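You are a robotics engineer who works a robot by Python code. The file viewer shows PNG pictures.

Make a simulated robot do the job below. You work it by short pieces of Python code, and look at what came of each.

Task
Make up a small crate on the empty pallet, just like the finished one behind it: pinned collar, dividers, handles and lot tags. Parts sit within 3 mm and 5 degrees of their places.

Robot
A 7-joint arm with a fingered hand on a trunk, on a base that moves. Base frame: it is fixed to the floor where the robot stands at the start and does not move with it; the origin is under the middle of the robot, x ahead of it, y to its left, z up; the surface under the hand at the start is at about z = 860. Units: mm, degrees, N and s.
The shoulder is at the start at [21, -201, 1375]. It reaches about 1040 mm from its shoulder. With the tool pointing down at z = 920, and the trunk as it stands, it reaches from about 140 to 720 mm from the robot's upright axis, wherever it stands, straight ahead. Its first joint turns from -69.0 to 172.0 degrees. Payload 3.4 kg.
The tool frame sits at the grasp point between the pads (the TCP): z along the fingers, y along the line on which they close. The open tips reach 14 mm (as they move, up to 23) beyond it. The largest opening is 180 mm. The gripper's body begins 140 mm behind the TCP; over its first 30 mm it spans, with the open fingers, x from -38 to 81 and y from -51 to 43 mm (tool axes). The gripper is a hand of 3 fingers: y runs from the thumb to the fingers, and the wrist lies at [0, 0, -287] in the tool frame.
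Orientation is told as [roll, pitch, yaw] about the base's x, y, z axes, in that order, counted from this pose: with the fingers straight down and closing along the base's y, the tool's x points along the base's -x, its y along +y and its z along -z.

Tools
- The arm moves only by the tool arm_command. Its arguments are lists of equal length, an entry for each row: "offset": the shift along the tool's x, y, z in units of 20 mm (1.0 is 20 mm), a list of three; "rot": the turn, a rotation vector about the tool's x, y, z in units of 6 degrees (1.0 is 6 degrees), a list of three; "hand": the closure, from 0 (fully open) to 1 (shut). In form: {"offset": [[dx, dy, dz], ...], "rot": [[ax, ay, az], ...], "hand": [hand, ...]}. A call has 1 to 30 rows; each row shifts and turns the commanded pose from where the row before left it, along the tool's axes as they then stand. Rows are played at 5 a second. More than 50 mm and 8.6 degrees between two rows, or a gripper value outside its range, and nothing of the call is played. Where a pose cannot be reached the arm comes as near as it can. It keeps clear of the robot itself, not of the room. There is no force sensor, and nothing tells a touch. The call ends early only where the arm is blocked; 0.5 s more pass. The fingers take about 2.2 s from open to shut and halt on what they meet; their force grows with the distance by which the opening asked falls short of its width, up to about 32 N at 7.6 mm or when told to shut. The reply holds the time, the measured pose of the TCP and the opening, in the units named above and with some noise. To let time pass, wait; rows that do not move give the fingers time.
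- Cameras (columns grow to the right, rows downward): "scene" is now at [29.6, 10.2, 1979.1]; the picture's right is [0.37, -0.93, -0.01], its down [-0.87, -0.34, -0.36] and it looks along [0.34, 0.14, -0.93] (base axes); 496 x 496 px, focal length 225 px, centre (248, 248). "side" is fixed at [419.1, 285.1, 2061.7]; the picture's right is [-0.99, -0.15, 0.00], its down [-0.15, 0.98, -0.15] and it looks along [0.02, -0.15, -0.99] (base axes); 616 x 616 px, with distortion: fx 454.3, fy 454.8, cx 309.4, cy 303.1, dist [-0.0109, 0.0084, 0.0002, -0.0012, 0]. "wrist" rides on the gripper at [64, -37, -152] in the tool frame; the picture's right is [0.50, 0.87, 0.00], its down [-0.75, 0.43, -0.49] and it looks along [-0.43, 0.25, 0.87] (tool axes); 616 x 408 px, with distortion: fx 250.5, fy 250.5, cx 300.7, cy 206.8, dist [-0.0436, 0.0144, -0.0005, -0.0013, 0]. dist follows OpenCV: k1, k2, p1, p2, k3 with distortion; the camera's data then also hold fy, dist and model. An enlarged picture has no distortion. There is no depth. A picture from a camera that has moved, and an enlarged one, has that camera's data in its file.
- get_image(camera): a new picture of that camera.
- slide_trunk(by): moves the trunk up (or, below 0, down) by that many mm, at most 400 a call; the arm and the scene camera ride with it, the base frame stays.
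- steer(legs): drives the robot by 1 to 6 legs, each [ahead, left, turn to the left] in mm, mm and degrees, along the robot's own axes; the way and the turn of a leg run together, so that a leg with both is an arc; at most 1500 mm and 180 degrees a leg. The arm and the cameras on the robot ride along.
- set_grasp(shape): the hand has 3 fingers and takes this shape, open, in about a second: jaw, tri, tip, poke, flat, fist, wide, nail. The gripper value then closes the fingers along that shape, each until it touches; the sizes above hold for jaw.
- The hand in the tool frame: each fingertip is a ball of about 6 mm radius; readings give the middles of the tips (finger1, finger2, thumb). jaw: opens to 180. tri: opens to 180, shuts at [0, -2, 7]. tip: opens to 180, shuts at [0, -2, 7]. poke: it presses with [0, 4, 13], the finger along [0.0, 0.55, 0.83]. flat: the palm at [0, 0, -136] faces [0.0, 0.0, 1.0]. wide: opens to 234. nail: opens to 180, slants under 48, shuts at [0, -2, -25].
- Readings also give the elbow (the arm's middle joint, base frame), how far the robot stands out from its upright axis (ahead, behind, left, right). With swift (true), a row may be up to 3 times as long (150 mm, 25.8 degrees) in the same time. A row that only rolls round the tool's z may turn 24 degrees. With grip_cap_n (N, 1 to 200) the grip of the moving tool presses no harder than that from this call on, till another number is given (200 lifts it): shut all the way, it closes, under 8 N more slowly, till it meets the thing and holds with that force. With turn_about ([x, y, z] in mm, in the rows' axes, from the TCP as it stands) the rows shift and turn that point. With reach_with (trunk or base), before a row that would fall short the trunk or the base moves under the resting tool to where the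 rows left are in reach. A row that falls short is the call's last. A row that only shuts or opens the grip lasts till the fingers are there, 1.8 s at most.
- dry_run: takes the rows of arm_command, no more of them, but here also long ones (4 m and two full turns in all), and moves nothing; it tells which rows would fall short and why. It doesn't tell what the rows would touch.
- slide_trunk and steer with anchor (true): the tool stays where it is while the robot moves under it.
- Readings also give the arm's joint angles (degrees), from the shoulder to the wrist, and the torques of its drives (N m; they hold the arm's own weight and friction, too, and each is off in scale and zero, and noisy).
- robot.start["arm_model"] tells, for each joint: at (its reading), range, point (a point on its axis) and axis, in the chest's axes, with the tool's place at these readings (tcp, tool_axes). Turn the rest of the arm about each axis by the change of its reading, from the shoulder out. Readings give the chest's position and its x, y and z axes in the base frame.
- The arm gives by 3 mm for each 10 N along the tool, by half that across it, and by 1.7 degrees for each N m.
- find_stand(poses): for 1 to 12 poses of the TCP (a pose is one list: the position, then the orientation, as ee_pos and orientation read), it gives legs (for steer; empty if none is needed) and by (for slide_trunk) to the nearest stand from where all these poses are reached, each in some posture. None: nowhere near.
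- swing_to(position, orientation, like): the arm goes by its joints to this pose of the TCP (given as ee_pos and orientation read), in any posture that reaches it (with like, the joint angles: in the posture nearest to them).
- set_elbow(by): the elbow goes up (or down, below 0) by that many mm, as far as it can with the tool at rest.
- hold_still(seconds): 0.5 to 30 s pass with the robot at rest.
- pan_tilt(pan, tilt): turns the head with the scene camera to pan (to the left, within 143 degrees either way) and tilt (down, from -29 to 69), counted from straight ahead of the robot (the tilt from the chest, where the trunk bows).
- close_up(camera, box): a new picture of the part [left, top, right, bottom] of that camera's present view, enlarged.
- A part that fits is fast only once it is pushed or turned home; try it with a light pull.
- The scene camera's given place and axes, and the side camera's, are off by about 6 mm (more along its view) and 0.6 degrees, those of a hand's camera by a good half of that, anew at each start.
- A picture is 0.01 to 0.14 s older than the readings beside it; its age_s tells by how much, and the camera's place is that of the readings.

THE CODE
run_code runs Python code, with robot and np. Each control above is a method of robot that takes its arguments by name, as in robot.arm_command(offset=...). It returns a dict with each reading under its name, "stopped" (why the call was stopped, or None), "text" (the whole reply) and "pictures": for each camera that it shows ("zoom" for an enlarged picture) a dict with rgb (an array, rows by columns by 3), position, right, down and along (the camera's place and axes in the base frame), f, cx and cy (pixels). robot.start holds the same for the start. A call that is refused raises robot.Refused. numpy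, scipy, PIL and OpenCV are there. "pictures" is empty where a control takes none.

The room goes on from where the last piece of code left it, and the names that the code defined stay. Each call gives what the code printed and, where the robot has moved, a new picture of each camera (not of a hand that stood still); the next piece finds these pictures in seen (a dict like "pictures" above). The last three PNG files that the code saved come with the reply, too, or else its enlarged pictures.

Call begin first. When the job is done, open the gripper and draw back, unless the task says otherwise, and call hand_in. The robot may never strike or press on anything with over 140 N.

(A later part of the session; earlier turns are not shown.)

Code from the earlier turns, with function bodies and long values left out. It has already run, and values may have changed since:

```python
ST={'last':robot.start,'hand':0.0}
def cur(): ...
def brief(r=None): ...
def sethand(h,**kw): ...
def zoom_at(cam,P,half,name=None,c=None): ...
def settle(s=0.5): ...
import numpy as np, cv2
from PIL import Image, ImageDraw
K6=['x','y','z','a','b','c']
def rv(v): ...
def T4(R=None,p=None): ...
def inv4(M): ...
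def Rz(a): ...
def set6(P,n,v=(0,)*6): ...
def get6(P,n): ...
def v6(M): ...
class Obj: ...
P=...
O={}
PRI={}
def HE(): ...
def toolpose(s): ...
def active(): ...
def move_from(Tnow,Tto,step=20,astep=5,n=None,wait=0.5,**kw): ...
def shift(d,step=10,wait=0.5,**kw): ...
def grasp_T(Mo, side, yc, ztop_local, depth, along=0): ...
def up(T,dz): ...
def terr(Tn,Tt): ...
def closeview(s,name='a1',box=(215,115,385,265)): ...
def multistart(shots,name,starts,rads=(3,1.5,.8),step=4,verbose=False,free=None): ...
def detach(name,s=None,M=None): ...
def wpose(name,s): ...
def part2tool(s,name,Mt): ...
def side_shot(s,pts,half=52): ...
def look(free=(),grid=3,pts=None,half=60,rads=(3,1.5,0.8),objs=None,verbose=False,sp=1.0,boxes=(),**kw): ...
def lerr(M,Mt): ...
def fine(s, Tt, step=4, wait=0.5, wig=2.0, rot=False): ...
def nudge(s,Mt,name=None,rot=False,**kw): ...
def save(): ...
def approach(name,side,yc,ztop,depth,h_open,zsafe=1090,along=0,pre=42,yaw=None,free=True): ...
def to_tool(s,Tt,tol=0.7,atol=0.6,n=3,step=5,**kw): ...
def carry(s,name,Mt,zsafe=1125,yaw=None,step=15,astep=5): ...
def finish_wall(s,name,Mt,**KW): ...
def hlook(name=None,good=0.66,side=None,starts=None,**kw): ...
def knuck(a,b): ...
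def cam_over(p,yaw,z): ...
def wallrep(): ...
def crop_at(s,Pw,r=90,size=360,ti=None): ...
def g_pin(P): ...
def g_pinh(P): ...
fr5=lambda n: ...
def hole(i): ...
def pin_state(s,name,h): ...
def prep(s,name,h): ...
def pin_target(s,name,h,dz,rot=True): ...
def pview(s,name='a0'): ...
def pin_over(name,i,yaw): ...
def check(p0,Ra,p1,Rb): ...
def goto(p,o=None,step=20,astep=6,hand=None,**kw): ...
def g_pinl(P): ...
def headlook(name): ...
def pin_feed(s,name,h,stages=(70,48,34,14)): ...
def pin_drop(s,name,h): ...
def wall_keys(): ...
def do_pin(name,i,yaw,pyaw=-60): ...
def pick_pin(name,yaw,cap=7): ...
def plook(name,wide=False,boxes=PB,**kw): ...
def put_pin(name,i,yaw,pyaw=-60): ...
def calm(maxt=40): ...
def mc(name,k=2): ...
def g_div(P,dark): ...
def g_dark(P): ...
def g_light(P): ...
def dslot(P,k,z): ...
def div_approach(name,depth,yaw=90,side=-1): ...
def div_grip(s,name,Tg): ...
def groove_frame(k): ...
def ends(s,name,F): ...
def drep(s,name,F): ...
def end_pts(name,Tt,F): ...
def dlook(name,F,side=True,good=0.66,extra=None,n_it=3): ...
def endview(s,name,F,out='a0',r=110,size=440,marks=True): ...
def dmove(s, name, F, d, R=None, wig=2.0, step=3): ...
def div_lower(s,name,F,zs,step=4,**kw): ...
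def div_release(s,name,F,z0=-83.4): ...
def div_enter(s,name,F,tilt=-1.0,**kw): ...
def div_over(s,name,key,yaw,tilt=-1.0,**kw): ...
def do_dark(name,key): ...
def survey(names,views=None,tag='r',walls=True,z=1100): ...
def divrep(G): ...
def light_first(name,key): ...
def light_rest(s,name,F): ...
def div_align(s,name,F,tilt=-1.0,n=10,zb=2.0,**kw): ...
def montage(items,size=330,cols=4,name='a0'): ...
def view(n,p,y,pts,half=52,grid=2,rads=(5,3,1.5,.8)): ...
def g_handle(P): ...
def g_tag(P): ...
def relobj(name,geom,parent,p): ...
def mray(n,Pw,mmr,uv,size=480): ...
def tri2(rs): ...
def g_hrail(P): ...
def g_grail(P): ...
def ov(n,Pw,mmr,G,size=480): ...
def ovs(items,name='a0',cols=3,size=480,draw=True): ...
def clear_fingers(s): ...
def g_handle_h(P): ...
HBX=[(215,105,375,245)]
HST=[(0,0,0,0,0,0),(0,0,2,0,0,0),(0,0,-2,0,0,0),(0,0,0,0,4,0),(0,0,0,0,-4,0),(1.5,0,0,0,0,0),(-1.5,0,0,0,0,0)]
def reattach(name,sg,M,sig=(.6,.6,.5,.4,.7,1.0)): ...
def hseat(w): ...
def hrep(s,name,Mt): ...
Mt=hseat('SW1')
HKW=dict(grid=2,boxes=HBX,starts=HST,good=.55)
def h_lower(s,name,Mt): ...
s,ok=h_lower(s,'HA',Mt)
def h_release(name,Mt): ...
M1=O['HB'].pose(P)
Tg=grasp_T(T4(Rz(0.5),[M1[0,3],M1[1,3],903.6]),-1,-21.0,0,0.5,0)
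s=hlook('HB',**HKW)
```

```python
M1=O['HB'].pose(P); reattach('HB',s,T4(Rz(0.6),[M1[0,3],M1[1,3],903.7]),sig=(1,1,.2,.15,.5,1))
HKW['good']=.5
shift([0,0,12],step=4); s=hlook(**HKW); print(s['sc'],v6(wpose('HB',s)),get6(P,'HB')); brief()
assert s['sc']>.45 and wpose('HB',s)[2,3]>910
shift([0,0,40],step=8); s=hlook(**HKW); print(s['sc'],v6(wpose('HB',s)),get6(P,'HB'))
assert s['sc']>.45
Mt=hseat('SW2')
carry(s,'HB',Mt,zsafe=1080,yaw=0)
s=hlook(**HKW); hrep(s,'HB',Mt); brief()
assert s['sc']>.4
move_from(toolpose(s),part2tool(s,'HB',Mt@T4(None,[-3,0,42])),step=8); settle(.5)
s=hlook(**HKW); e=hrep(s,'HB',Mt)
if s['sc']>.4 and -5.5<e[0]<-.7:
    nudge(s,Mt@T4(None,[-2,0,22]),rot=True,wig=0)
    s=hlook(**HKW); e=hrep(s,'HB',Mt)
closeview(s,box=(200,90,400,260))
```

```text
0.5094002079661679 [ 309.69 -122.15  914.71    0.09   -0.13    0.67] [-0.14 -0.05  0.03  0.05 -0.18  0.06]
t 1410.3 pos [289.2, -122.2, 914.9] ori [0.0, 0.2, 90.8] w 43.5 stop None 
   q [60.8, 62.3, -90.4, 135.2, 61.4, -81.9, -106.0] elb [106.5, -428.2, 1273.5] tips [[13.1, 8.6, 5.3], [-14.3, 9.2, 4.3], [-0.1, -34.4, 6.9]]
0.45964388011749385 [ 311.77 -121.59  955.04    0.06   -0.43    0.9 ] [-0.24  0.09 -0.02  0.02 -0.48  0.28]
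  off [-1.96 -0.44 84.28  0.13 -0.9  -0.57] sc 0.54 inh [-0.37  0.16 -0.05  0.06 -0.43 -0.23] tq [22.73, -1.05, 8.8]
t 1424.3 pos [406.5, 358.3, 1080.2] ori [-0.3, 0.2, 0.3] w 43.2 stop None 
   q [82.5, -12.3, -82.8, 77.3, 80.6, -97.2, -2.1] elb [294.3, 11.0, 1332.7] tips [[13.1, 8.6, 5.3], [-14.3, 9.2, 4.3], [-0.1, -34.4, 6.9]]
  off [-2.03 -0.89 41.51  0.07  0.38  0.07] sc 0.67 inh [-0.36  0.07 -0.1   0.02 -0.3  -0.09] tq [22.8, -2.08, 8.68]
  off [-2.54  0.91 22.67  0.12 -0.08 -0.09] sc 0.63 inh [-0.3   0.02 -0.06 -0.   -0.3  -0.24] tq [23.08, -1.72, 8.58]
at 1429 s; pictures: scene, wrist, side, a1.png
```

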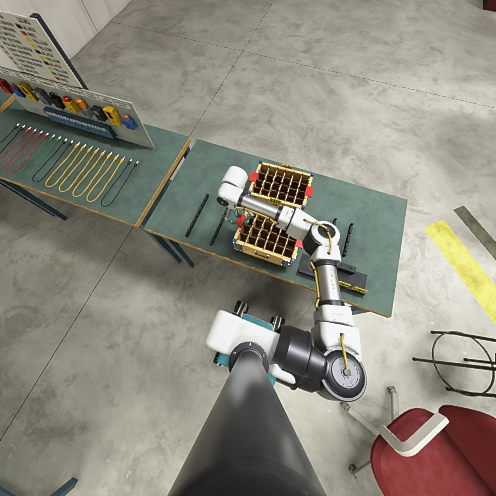

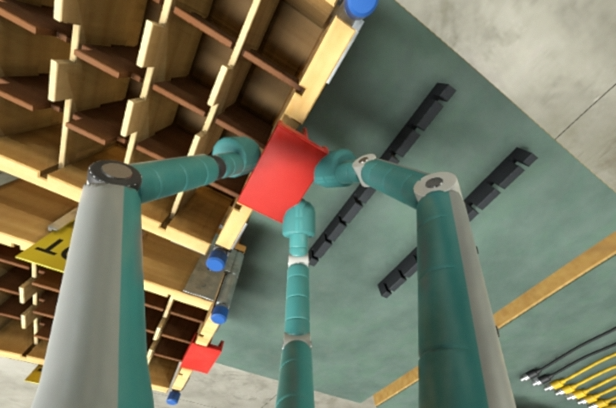

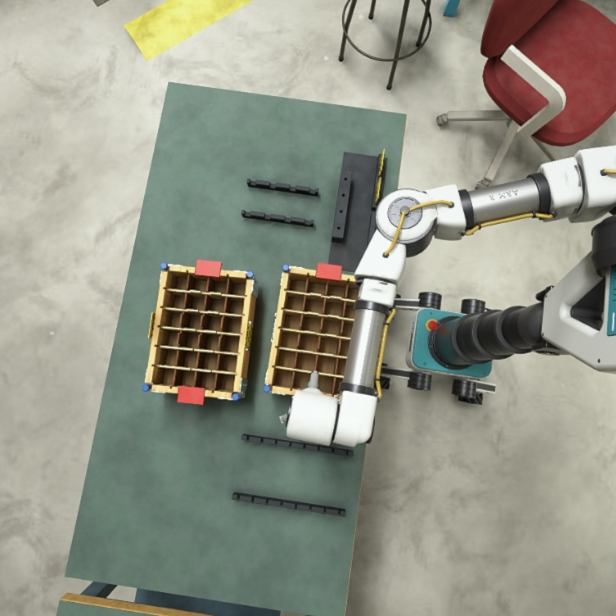

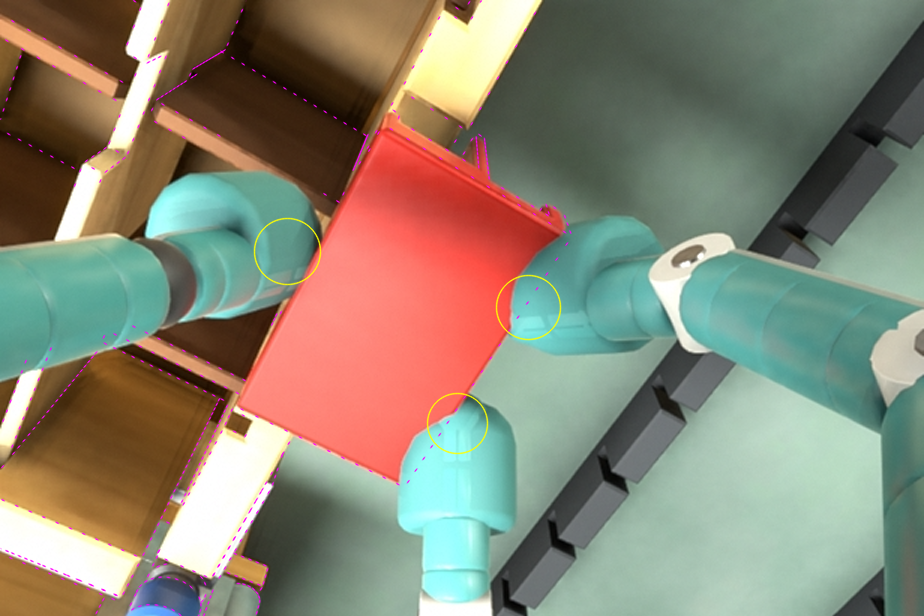

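```python
s,ok=h_lower(s,'HB',Mt); print(ok); brief()
if ok:
    PRI['HB.a']=(0,.5); PRI['HB.z']=(0,1.0); PRI['HB.b']=(0,2.0)
    e=lerr(wpose('HB',s),Mt)
    shift([0,0,-e[2]-2.5],step=1.5); s=hlook(**HKW); e=hrep(s,'HB',Mt); brief()
    if e[2]<1.0: s=h_release('HB',Mt)
closeview(s,box=(200,90,400,260))
```

```text
off [-0.04  1.12 10.46  0.12 -0.17 -0.09] sc 0.57 inh [-0.35 -0.01 -0.02 -0.01 -0.39 -0.24] tq [22.63, -2.54, 8.59]
  off [ 0.12  0.05 10.42  0.14 -0.07 -0.01] sc 0.61 inh [-0.36  0.02 -0.06  0.01 -0.3  -0.16] tq [22.54, -2.41, 8.58]
  off [ 0.49  0.18  4.82  0.08  0.01 -0.11] sc 0.60 inh [-0.42  0.03 -0.08 -0.04 -0.22 -0.26] tq [22.95, -2.69, 8.64]
  off [-0.24  0.73  2.95  0.09 -0.02 -0.01] sc 0.60 inh [-0.45  0.02 -0.07 -0.04 -0.25 -0.16] tq [23.05, -2.84, 8.44]
True
t 1434.4 pos [406.3, 355.6, 999.2] ori [0.4, 0.1, 0.7] w 43.2 stop None 
   q [77.1, -11.5, -88.5, 76.3, 76.6, -90.5, -3.7] elb [285.3, 4.1, 1291.3] tips [[13.1, 8.6, 5.3], [-14.3, 9.2, 4.3], [-0.1, -34.4, 6.9]]
  off [ 0.32 -0.06 -0.44  0.17 -0.71 -0.01] sc 0.64 inh [-0.55  0.21  0.21 -0.03 -0.91 -0.17] tq [20.62, -2.58, 6.91]
t 1436.0 pos [406.8, 354.9, 995.8] ori [0.4, 0.0, 0.7] w 43.2 stop None 
   q [76.8, -11.4, -88.7, 76.4, 76.2, -90.3, -3.6] elb [286.6, 7.7, 1287.1] tips [[13.1, 8.6, 5.3], [-14.3, 9.2, 4.3], [0.3, -33.3, 6.9]]
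  off [ 0.63 -0.05 -0.38  0.08 -1.55 -0.14] sc 0.83 inh [ 0.63 -0.05 -0.38  0.08 -1.55 -0.14] tq [22.71, -2.68, 8.55]
at 1441 s; pictures: scene, wrist, side, a1.png
```

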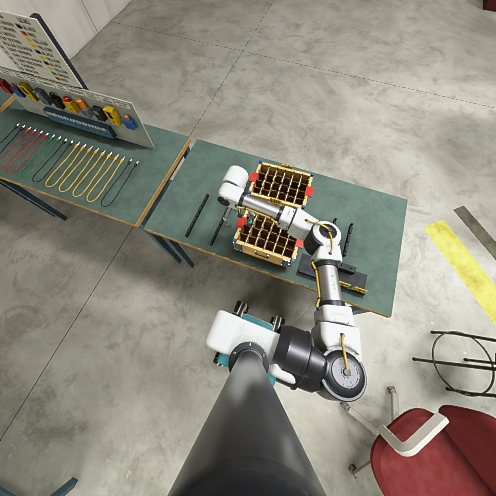

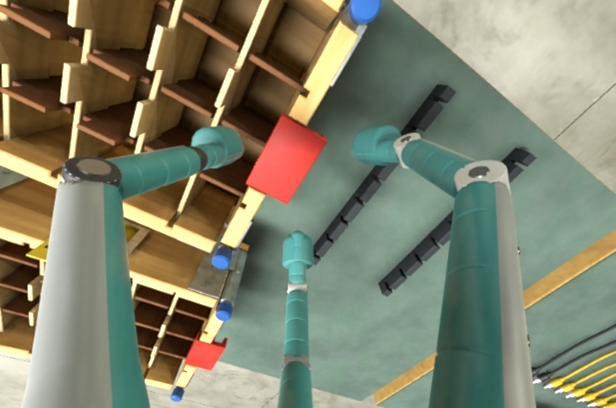

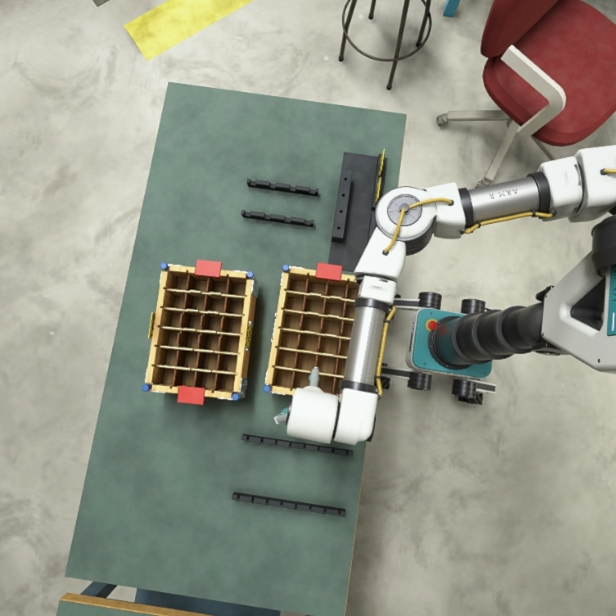

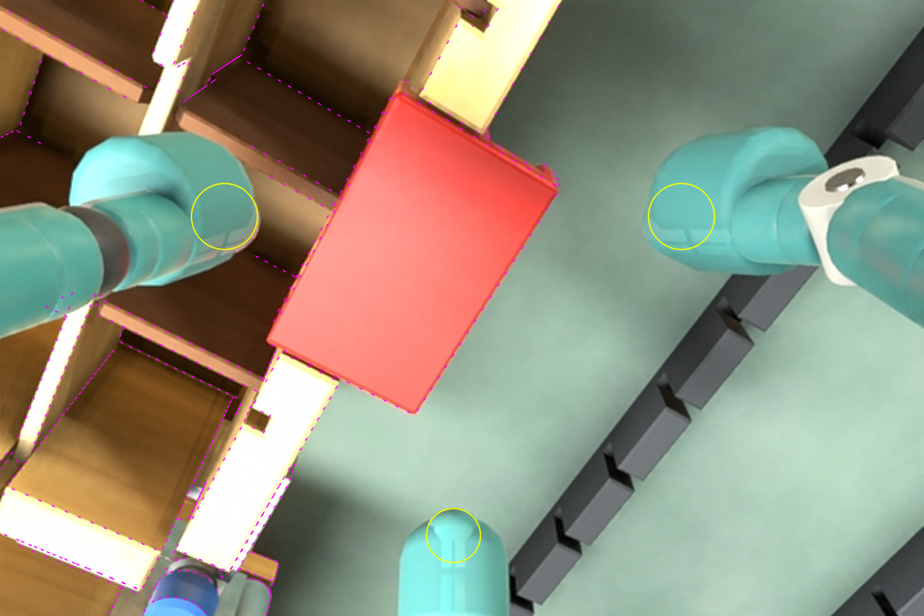

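```python
ST['placed'].append('HB'); save()
shift([0,0,1045-cur()[0][2]],step=8,wait=0)
ST['hand']=0.0
def hp(w,y,z=71.4,x=-9.5): return (O[w].pose(P)@[x,y,z,1])[:3]
view('m1',[290,215,1035],-35,[hp('LW1',30),hp('LW1',-30)],half=52,rads=(3,1.5,.8))
view('m2',[275,130,1035],45,[hp('LW1',30),hp('LW1',-30)],half=52,rads=(3,1.5,.8))
view('m3',[535,180,1040],135,[hp('LW2',30),hp('LW2',-30)],half=52,rads=(3,1.5,.8))
view('m4',[540,130,1040],65,[hp('LW2',30),hp('LW2',-30)],half=52,rads=(3,1.5,.8))
it=[(n,hp(w,y),10) for n,w in[('m1','LW1'),('m2','LW1'),('m3','LW2'),('m4','LW2')] for y in(30,-30)]
ovs(it,'a0',cols=4,size=360,draw=False); ovs(it,'a1',cols=4,size=360)
```

```text
m1 [ 0.53 -0.52  0.5  -0.07 -0.09 -0.05]
m2 [-0.07  0.27  0.14  0.04 -0.03 -0.02]
m3 [-0.56 -0.68  0.13  0.02  0.08  0.14]
m4 [ 0.56  0.93  0.05 -0.02 -0.07 -0.04]
at 1459 s; pictures: scene, wrist, side, a0.png, a1.png
```

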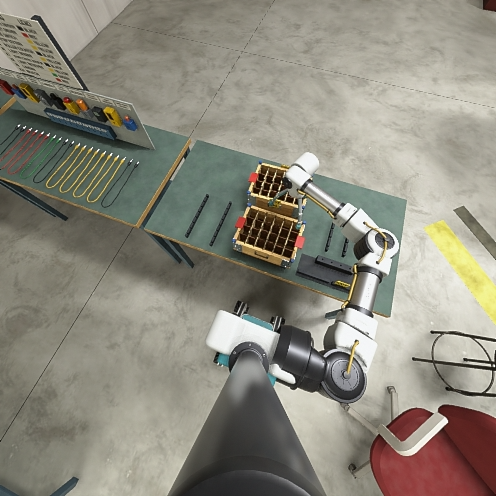

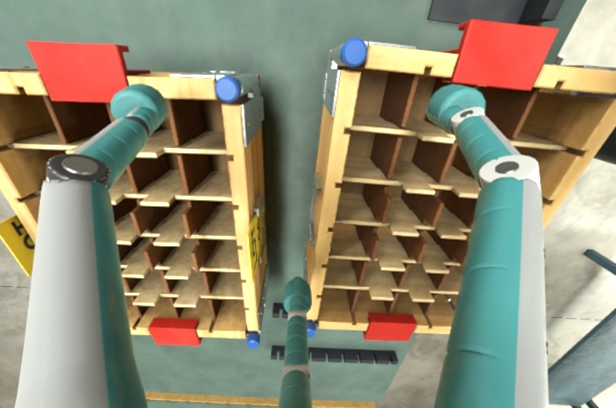

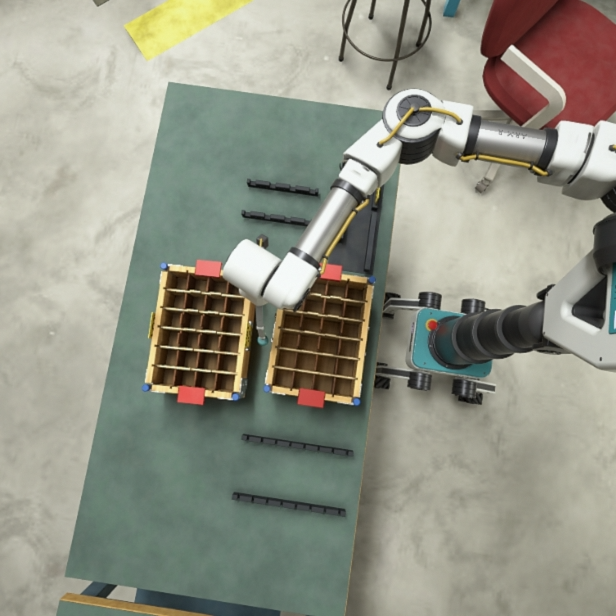

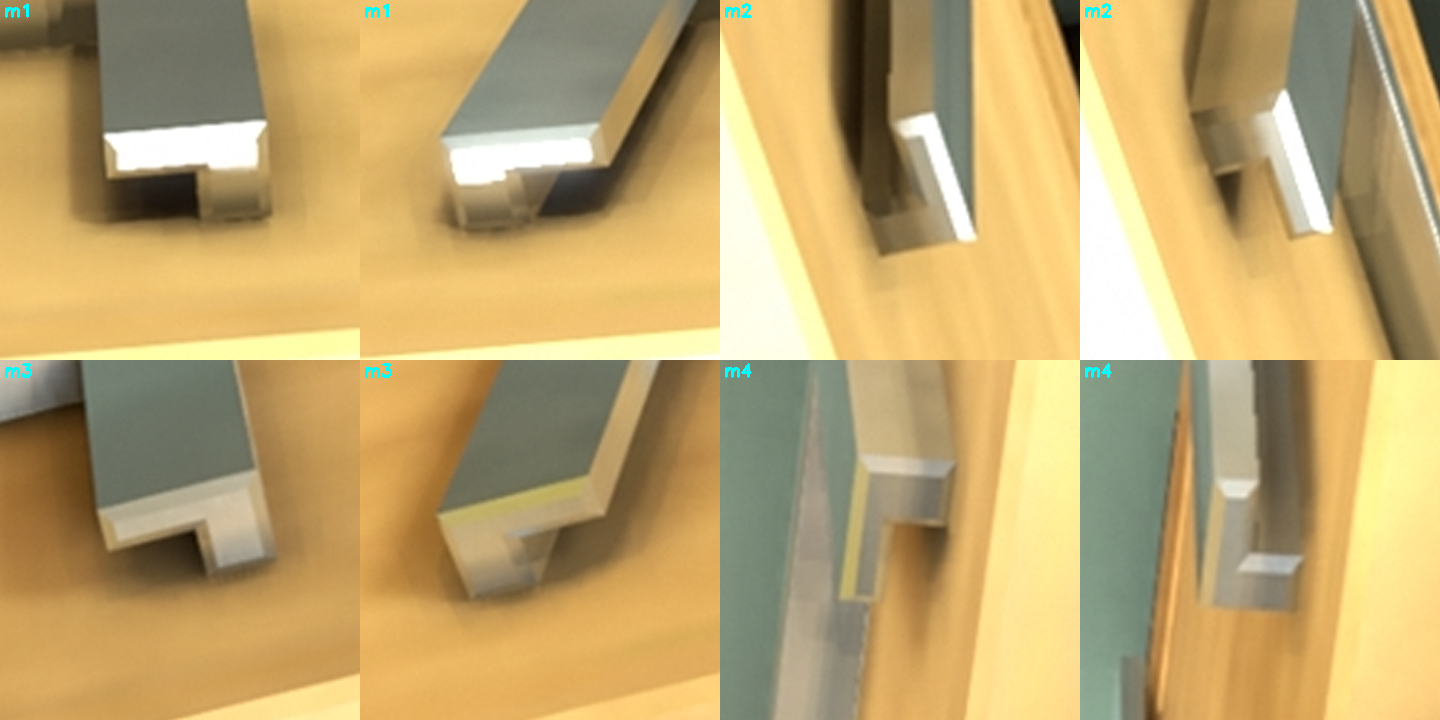

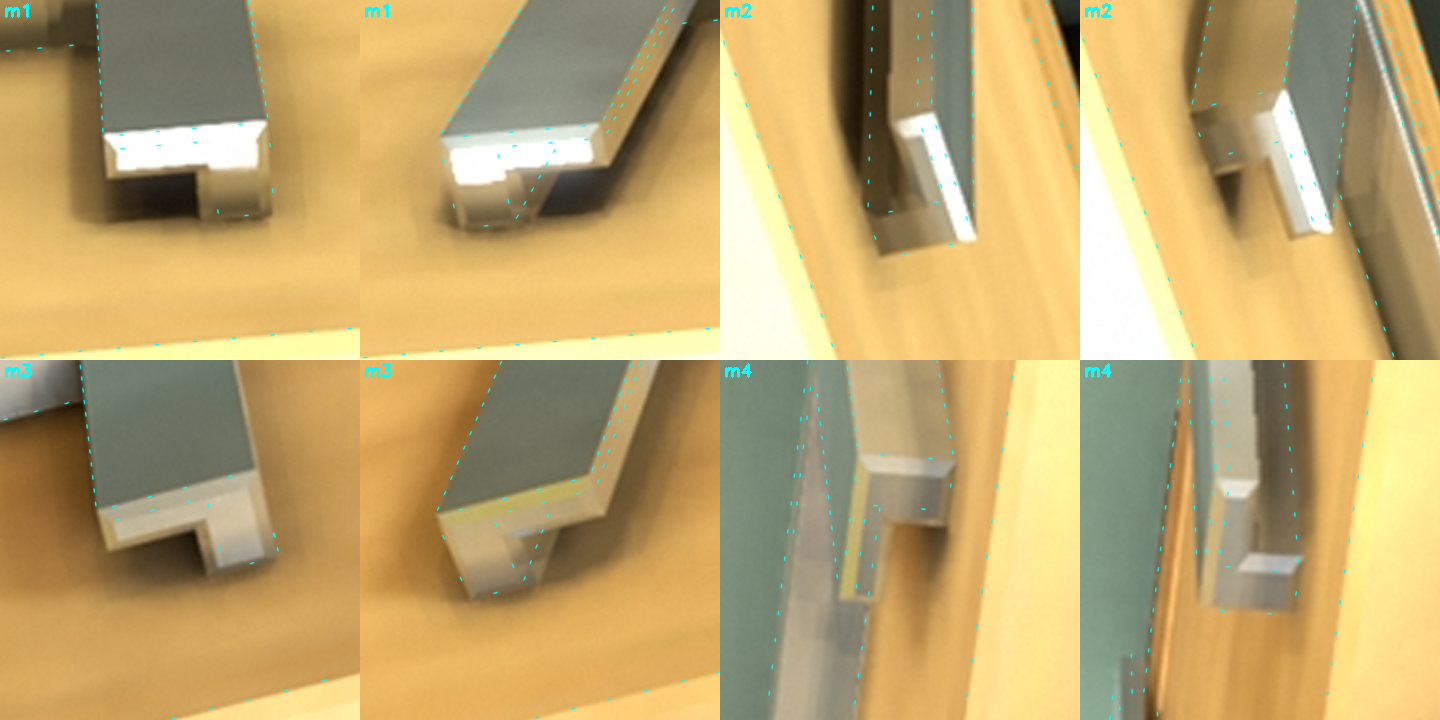

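```python
P['hx0']=3.1; P['hy0']=31.1
def g_tag_h(P): return g_tag(P)
g_tag_h.nomask=True
TBX=[(215,105,375,245),(225,60,330,130)]
TST=[(0,0,0,0,0,0),(1.2,0,0,0,1,0),(-1.2,0,0,0,-1,0),(2.5,0,0,0,-2,0),(-2.5,0,0,0,2,0),(0,0,0,0,0,2),(0,0,0,0,0,-2)]
def tag_grip(name,side,yaw):
    PRI[name+'.z']=(P[name+'.z'],.2); PRI[name+'.a']=(P[name+'.a'],.15)
    s,Tg=approach(name,side,-1.3,P['GH'],2.0,0.8,zsafe=1070,pre=32,yaw=yaw)
    move_from(toolpose(s),up(Tg,14),step=6); settle(.5); s=look(grid=2); print(terr(toolpose(s),up(Tg,14)))
    fine(s,Tg,step=4,wig=0); s=look(grid=2); print(terr(toolpose(s),Tg))
    s=to_tool(s,Tg,tol=0.7,n=4)
    sethand(0.92,grip_cap_n=200); sethand(1.0); settle(.8); brief()
    s=hlook(name,grid=2,boxes=TBX,starts=TST); print(s['sc'],v6(O[name].pose(P)),'in tool',v6(inv4(toolpose(s))@O[name].pose(P))[:3])
    return s
s=tag_grip('GA',+1,-90)
closeview(s,box=(190,70,400,260))
```

```text
above [-2.85  0.17  0.57 -0.    0.12 -0.4 ] sc 0.95 [ 311.46 -215.47  863.58   -0.16    0.26    0.42]
[ 0.19 -1.16 -2.08 -0.03  0.07  0.11]
[ 0.61 -0.08  0.61 -0.08  0.09  0.09]
t 1475.9 pos [312.6, -215.1, 930.8] ori [0.1, 0.2, -89.7] w 2.9 stop None 
   q [67.4, 72.7, -92.5, 130.8, 68.3, -76.5, 60.1] elb [54.3, -459.9, 1316.1] tips [[3.1, 4.7, 5.6], [-3.5, 3.4, 6.2], [0.6, -4.3, 5.1]]
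0.8728794100109237 [ 307.3  -214.35  863.57   -0.17    1.89   -2.82] in tool [ 0.67 -5.65 66.92]
at 1476 s; pictures: scene, wrist, side, a1.png
```

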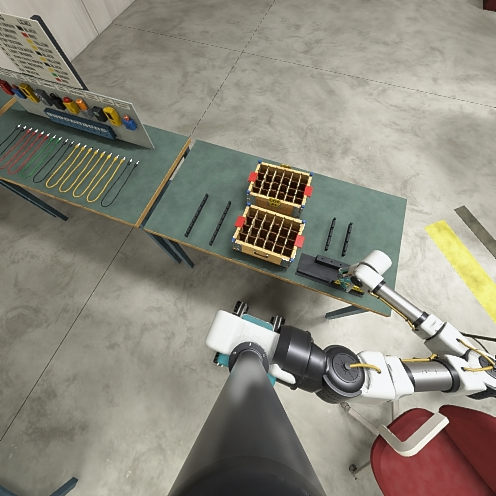

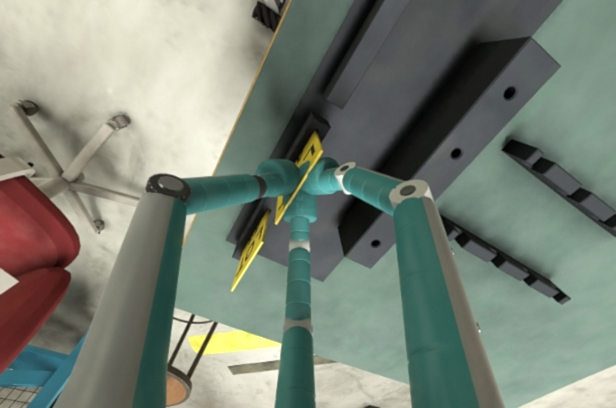

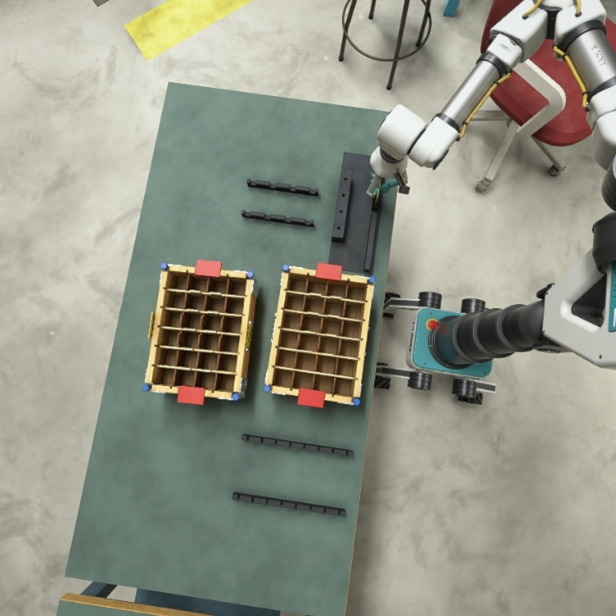

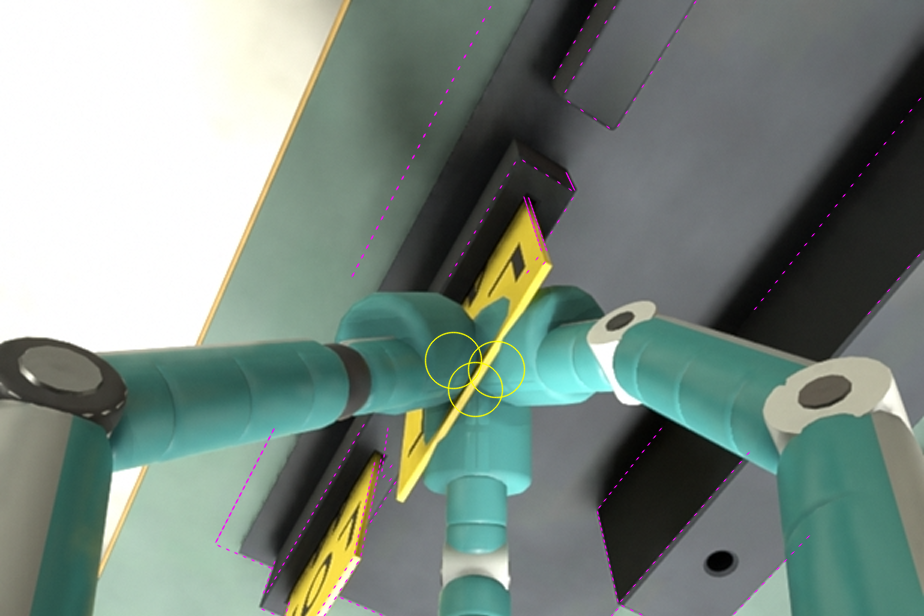

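```python
O['GA'].geom=g_tag_h
set6(P,'GA',[-0.2,0,-0.23,-0.16,0.3,0.0])
sc=multistart([s['name']],'GA',TST,rads=(1.5,.8,.5),step=1.5); print(sc,v6(O['GA'].pose(P)),'in tool',v6(inv4(toolpose(s))@O['GA'].pose(P))[:3])
M1=O['GA'].pose(P).copy()
reattach('GA',s,M1,sig=(3,1.5,.4,.6,3,2))
def tlook(name,extra=(),starts=TST[:1],side=None,boxes=None):
    o=O[name]; ob=[q if q.name!=name else Obj(name,o.geom,o.pose,o.held,False) for q in active()]
    s=look(objs=ob,grid=2,boxes=boxes or TBX,free=extra); b=get6(P,name); names=[s['name']]
    if side is not None:
        M=wpose(name,s); s['side']=side_shot(s,[(M@np.r_[q,1])[:3] for q in side]); names.append(s['side']['name'])
    sc=multistart(names,name,starts,rads=(1.5,.8,.5),step=1.5)
    if sc<.6:
        b2=get6(P,name); set6(P,name,b); sc2=multistart(names,name,TST+[np.array(q)*2 for q in TST[1:]],rads=(2.5,1.5,.8,.5),step=1.5)
        if sc2<sc: set6(P,name,b2)
        sc=max(sc,sc2)
    s['sc']=sc; return s
shift([0,0,15],step=4); s=tlook('GA'); print(s['sc'],v6(wpose('GA',s)),get6(P,'GA')); brief()
assert s['sc']>.4 and wpose('GA',s)[2,3]>872
shift([0,0,35],step=5); s=tlook('GA',starts=TST); print(s['sc'],v6(wpose('GA',s)),get6(P,'GA')); brief()
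closeview(s,box=(215,90,375,240))
```

```text
0.8543755394913644 [ 310.57 -215.75  863.6    -0.17    1.9     0.4 ] in tool [-0.75 -2.38 66.9 ]
0.8066241013284371 [ 311.   -216.14  879.9    -0.2     2.25    0.28] [-0.18 -0.07  0.11  0.03  0.26 -0.08]
t 1477.7 pos [313.5, -215.4, 946.9] ori [0.1, 0.2, -89.7] w 2.9 stop None 
   q [68.6, 73.3, -91.2, 131.7, 70.3, -78.2, 59.9] elb [52.9, -458.2, 1321.3] tips [[3.1, 4.7, 5.6], [-3.5, 3.4, 6.2], [0.6, -4.3, 5.1]]
0.7345262371655431 [ 308.51 -217.28  913.69   -0.8     3.51    0.22] [-1.28 -0.79  0.11 -0.56  1.45 -0.11]
t 1480.0 pos [311.5, -214.3, 980.2] ori [0.1, 0.2, -89.7] w 3.1 stop None 
   q [71.3, 74.6, -88.4, 133.9, 74.5, -81.7, 59.6] elb [49.1, -464.4, 1330.9] tips [[3.1, 4.7, 5.6], [-3.5, 3.4, 6.2], [0.6, -4.3, 5.1]]
at 1480 s; pictures: scene, wrist, side, a1.png
```

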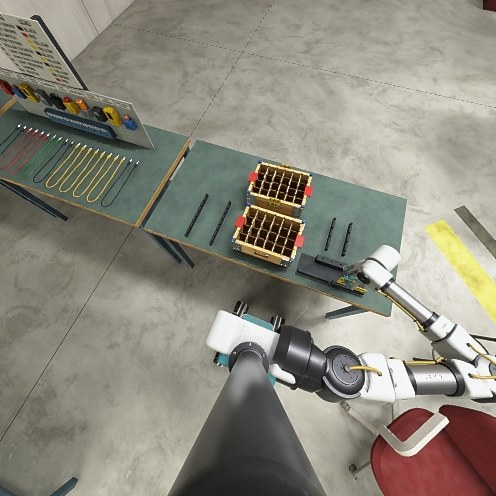

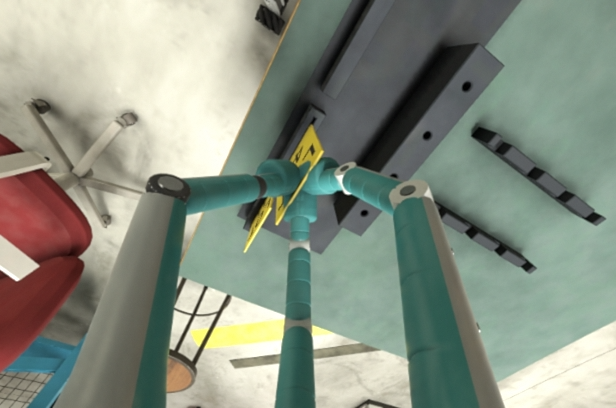

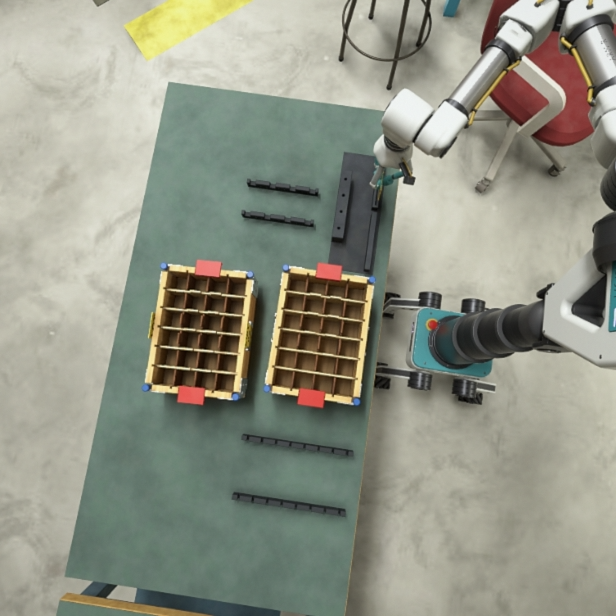

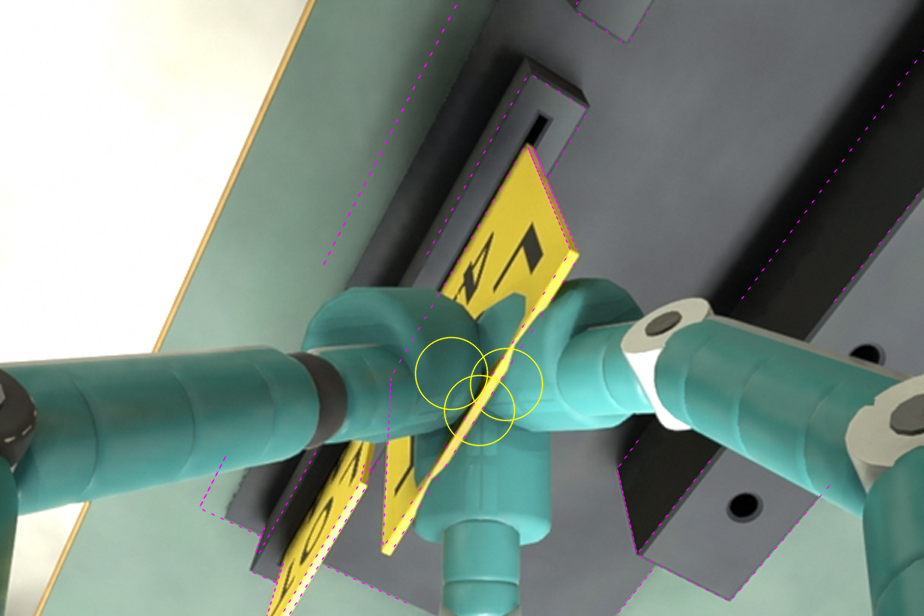

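```python
def tseat(w): return O[w].pose(P)@T4(None,[-8.65,0,38.4])
def trep(s,name,Mt):
    M=inv4(Mt)@wpose(name,s); e=lerr(wpose(name,s),Mt)
    a=(M@[0,-30,0,1])[:3]; b=(M@[0,30,0,1])[:3]; t=(M@[0,0,70,1])[:3]
    print('  bottom x %.2f %.2f  y %.2f  z %.1f | top x %.2f y %.2f'%(a[0],b[0],e[1],e[2],t[0],t[1]),'ang',e[3:],'sc %.2f'%s['sc'],'inh',get6(P,name),'tq',ST['last']['joint torques'][:3]); return e
Mt=tseat('LW1')
carry(s,'GA',Mt@T4(None,[-6,0,0]),zsafe=1112,yaw=-90)
s=tlook('GA',starts=TST); e=trep(s,'GA',Mt); brief()
assert s['sc']>.45
move_from(toolpose(s),part2tool(s,'GA',Mt@T4(rv([0,-.7,0]),[-5,0,62])),step=8); settle(.5)
s=tlook('GA',starts=TST); e=trep(s,'GA',Mt)
assert s['sc']>.45 and e[0]<-2
nudge(s,Mt@T4(rv([0,-.7,0]),[-2.5,0,41]),rot=True,wig=0)
s=tlook('GA',starts=TST); e=trep(s,'GA',Mt)
closeview(s,box=(215,90,375,240))
```

```text
bottom x -8.70 -8.76  y -1.20  z 96.8 | top x -3.58 y 0.38 ang [-1.29  4.22  0.01] sc 0.60 inh [-2.1  -0.95  0.07 -0.68  2.47  0.13] tq [20.68, 0.45, 9.06]
t 1489.7 pos [292.8, 193.2, 1108.1] ori [0.3, -0.3, -89.6] w 2.9 stop None 
   q [87.6, 14.3, -83.3, 123.3, 91.1, -97.0, 108.1] elb [306.7, -168.1, 1356.1] tips [[3.1, 4.7, 5.6], [-3.5, 3.4, 6.2], [0.6, -4.3, 5.1]]
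  bottom x -6.39 -6.76  y -0.20  z 63.2 | top x -7.07 y -0.56 ang [ 0.29 -0.4   0.35] sc 0.58 inh [-2.33 -0.95  0.07 -0.54  2.75  0.2 ] tq [19.68, 0.19, 8.68]
  bottom x -1.73 -1.62  y 0.33  z 40.4 | top x -2.17 y 0.51 ang [-0.15 -0.41 -0.1 ] sc 0.65 inh [-2.39 -0.93  0.08 -0.52  2.83  0.24] tq [19.78, 0.72, 8.8]
at 1494 s; pictures: scene, wrist, side, a1.png
```

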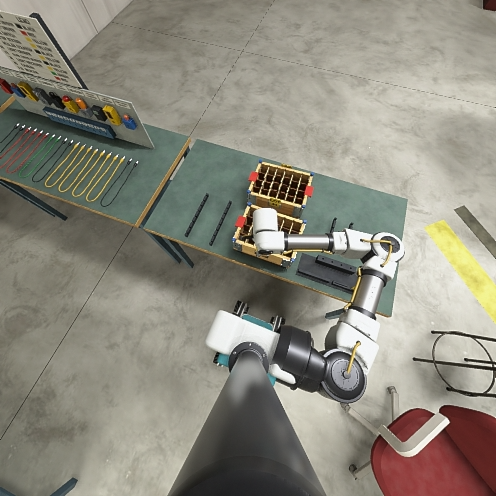

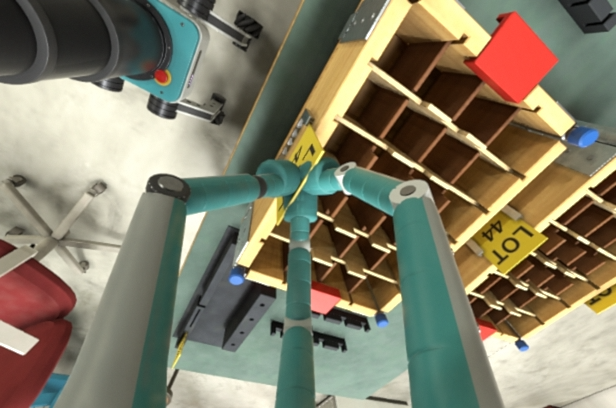

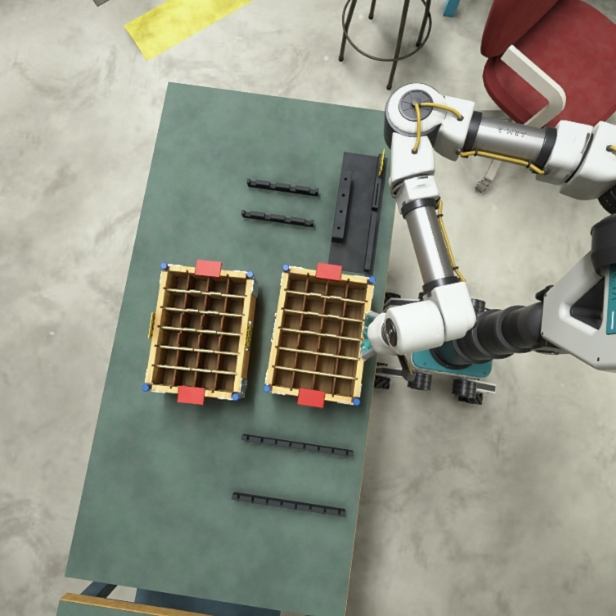

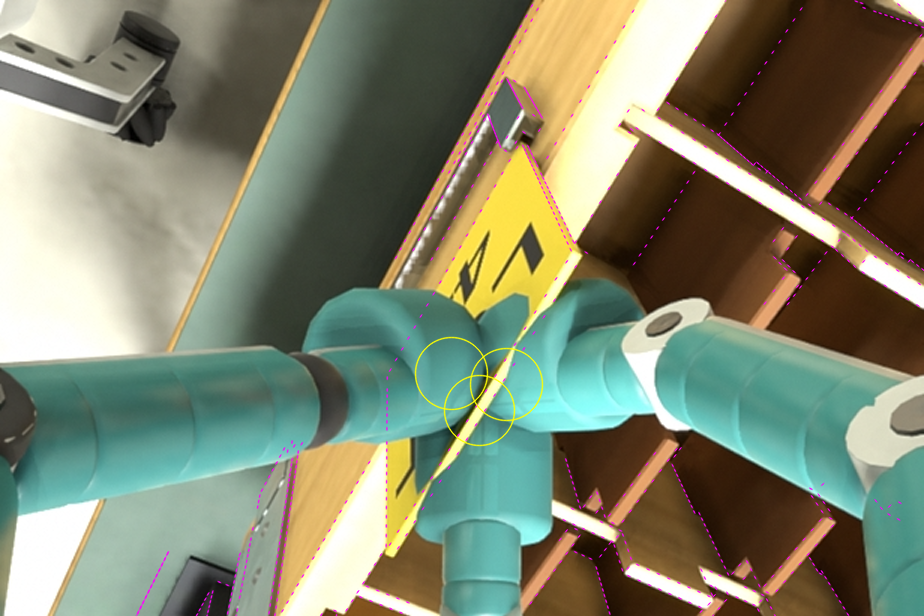

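```python
TBX2=[(215,105,375,245),(262,92,365,160)]
def tag_align(s,name,Mt,n=8):
    for k in range(n):
        e=lerr(wpose(name,s),Mt)
        if abs(e[1])<.5 and 0.1<e[0]<1.3 and e[2]<38.5 and abs(e[5])<.6: return s,True
        if s['sc']<.4: break
        rot=abs(e[3])>.6 or abs(e[4]+.7)>.9 or abs(e[5])>.45
        nudge(s,Mt@T4(rv([0,-.7,0]),[0.8,0,36.5]),rot=rot,wig=1.5); s=tlook(name,boxes=TBX2); trep(s,name,Mt)
    return s,False
s,ok=tag_align(s,'GA',Mt); print(ok)
if ok:
    e=lerr(wpose('GA',s),Mt)
    nudge(s,Mt@T4(None,[0.6,e[1]*.5,29]),wig=0,step=2); s=tlook('GA',boxes=TBX2); trep(s,'GA',Mt); brief()
closeview(s,box=(240,92,370,200))
```

```text
bottom x 1.22 1.32  y -0.77  z 36.2 | top x 1.02 y -0.31 ang [-0.37 -0.2  -0.09] sc 0.65 inh [-2.61 -1.01  0.1  -0.74  3.03  0.28] tq [19.94, 0.35, 8.71]
  bottom x 0.16 0.30  y 0.09  z 36.6 | top x -0.11 y 0.58 ang [-0.4  -0.28 -0.13] sc 0.67 inh [-2.52 -1.05  0.09 -0.77  2.96  0.24] tq [19.89, 0.29, 8.71]
True
  bottom x 0.02 0.18  y 0.16  z 29.2 | top x -0.24 y 0.70 ang [-0.44 -0.28 -0.15] sc 0.69 inh [-2.53 -1.08  0.09 -0.81  2.96  0.22] tq [19.92, 0.47, 8.76]
t 1498.5 pos [294.7, 194.2, 1040.8] ori [5.2, 0.6, -90.0] w 3.3 stop None 
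   q [82.2, 15.2, -91.5, 126.5, 76.6, -93.1, 110.6] elb [298.9, -171.3, 1314.5] tips [[3.1, 4.7, 5.6], [-3.5, 3.4, 6.2], [0.6, -4.3, 5.1]]
at 1498 s; pictures: scene, wrist, side, a1.png
```

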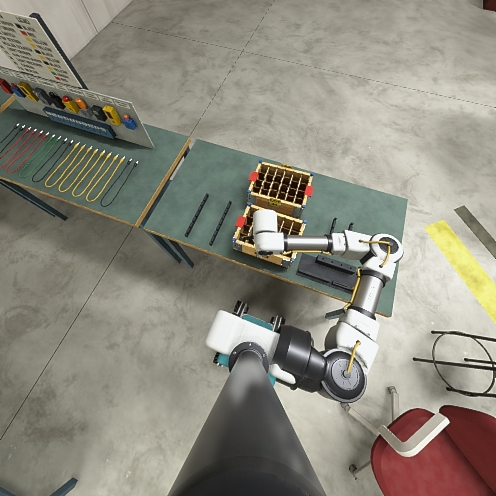

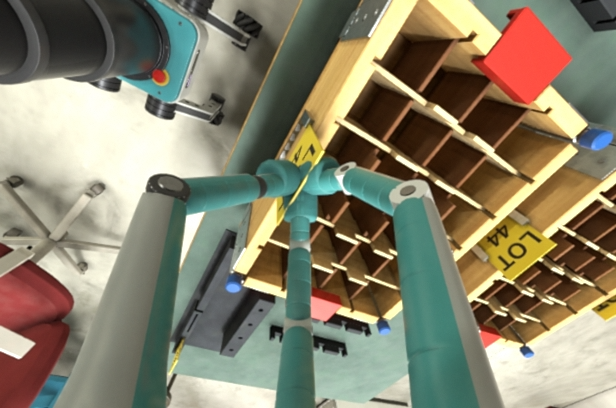

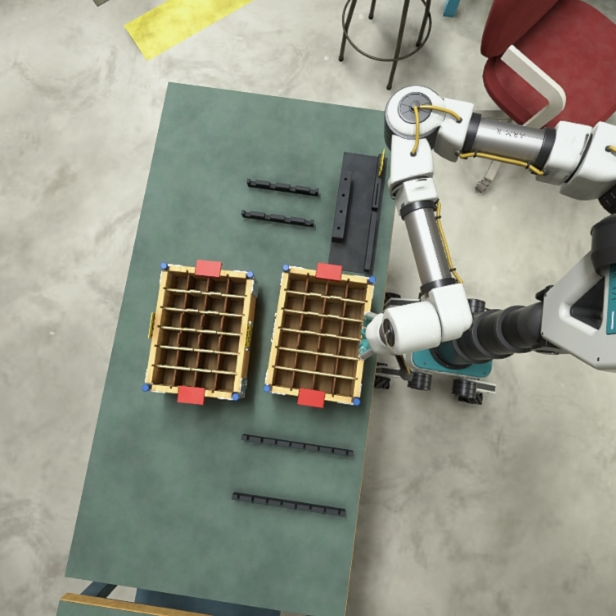

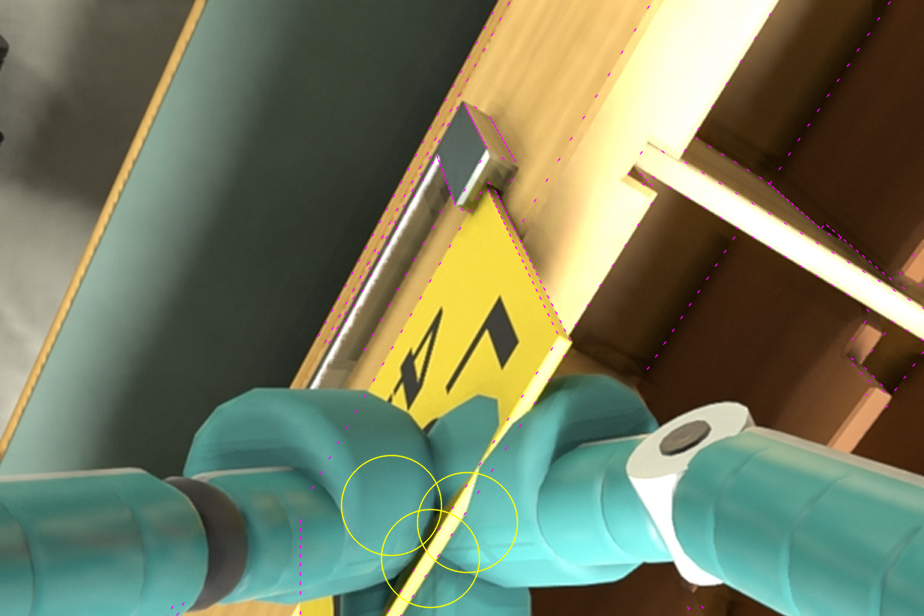

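```python
def tag_down(s,name,Mt,zs=(19,9,2)):
    for z in zs:
        M=inv4(Mt)@wpose(name,s); t=(M@[0,0,62,1])[:3]; e=lerr(wpose(name,s),Mt); b0=get6(P,name)
        Tt=toolpose(s).copy(); Tt[:3,3]+=Mt[:3,:3]@np.array([-(.5*t[0]+.5*e[0])*.8,-(.5*t[1]+.5*e[1])*.8,z-e[2]])
        fine(s,Tt,step=3,wig=0); s=tlook(name,boxes=TBX2); e=trep(s,name,Mt)
        if e[2]>z+2.5 or abs(e[3])>2.5 or s['sc']<.35: return s,False
    return s,True
s,ok=tag_down(s,'GA',Mt); print(ok); brief()
closeview(s,box=(240,92,370,200))
z=zoom_at('scene',(Mt@[0,0,30,1])[:3],42); Image.fromarray(cv2.resize(z['rgb'],None,fx=1.5,fy=1.5,interpolation=cv2.INTER_CUBIC)).save('a0.png')
```

```text
bottom x -0.01 0.24  y 0.66  z 18.6 | top x -0.04 y 1.30 ang [-0.52 -0.13 -0.24] sc 0.71 inh [-2.66 -1.13  0.09 -0.89  3.1   0.14] tq [19.73, -0.5, 8.87]
  bottom x 0.67 0.87  y 0.16  z 9.4 | top x 0.67 y 0.71 ang [-0.45 -0.08 -0.19] sc 0.75 inh [-2.72 -1.04  0.14 -0.83  3.14  0.18] tq [20.36, 0.13, 8.77]
  bottom x 0.57 0.83  y 0.47  z 1.4 | top x 0.71 y 1.13 ang [-0.55  0.   -0.25] sc 0.70 inh [-2.82 -1.15  0.15 -0.93  3.23  0.12] tq [19.67, -0.27, 8.79]
True
t 1503.3 pos [295.8, 194.1, 1013.0] ori [5.2, 0.6, -90.0] w 3.3 stop None 
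   q [79.9, 15.2, -94.2, 125.5, 72.8, -91.6, 110.1] elb [297.3, -173.2, 1299.2] tips [[3.1, 4.7, 5.6], [-3.5, 3.4, 6.2], [-0.6, -3.6, 4.7]]
at 1503 s; pictures: scene, wrist, side, a1.png, a0.png
```

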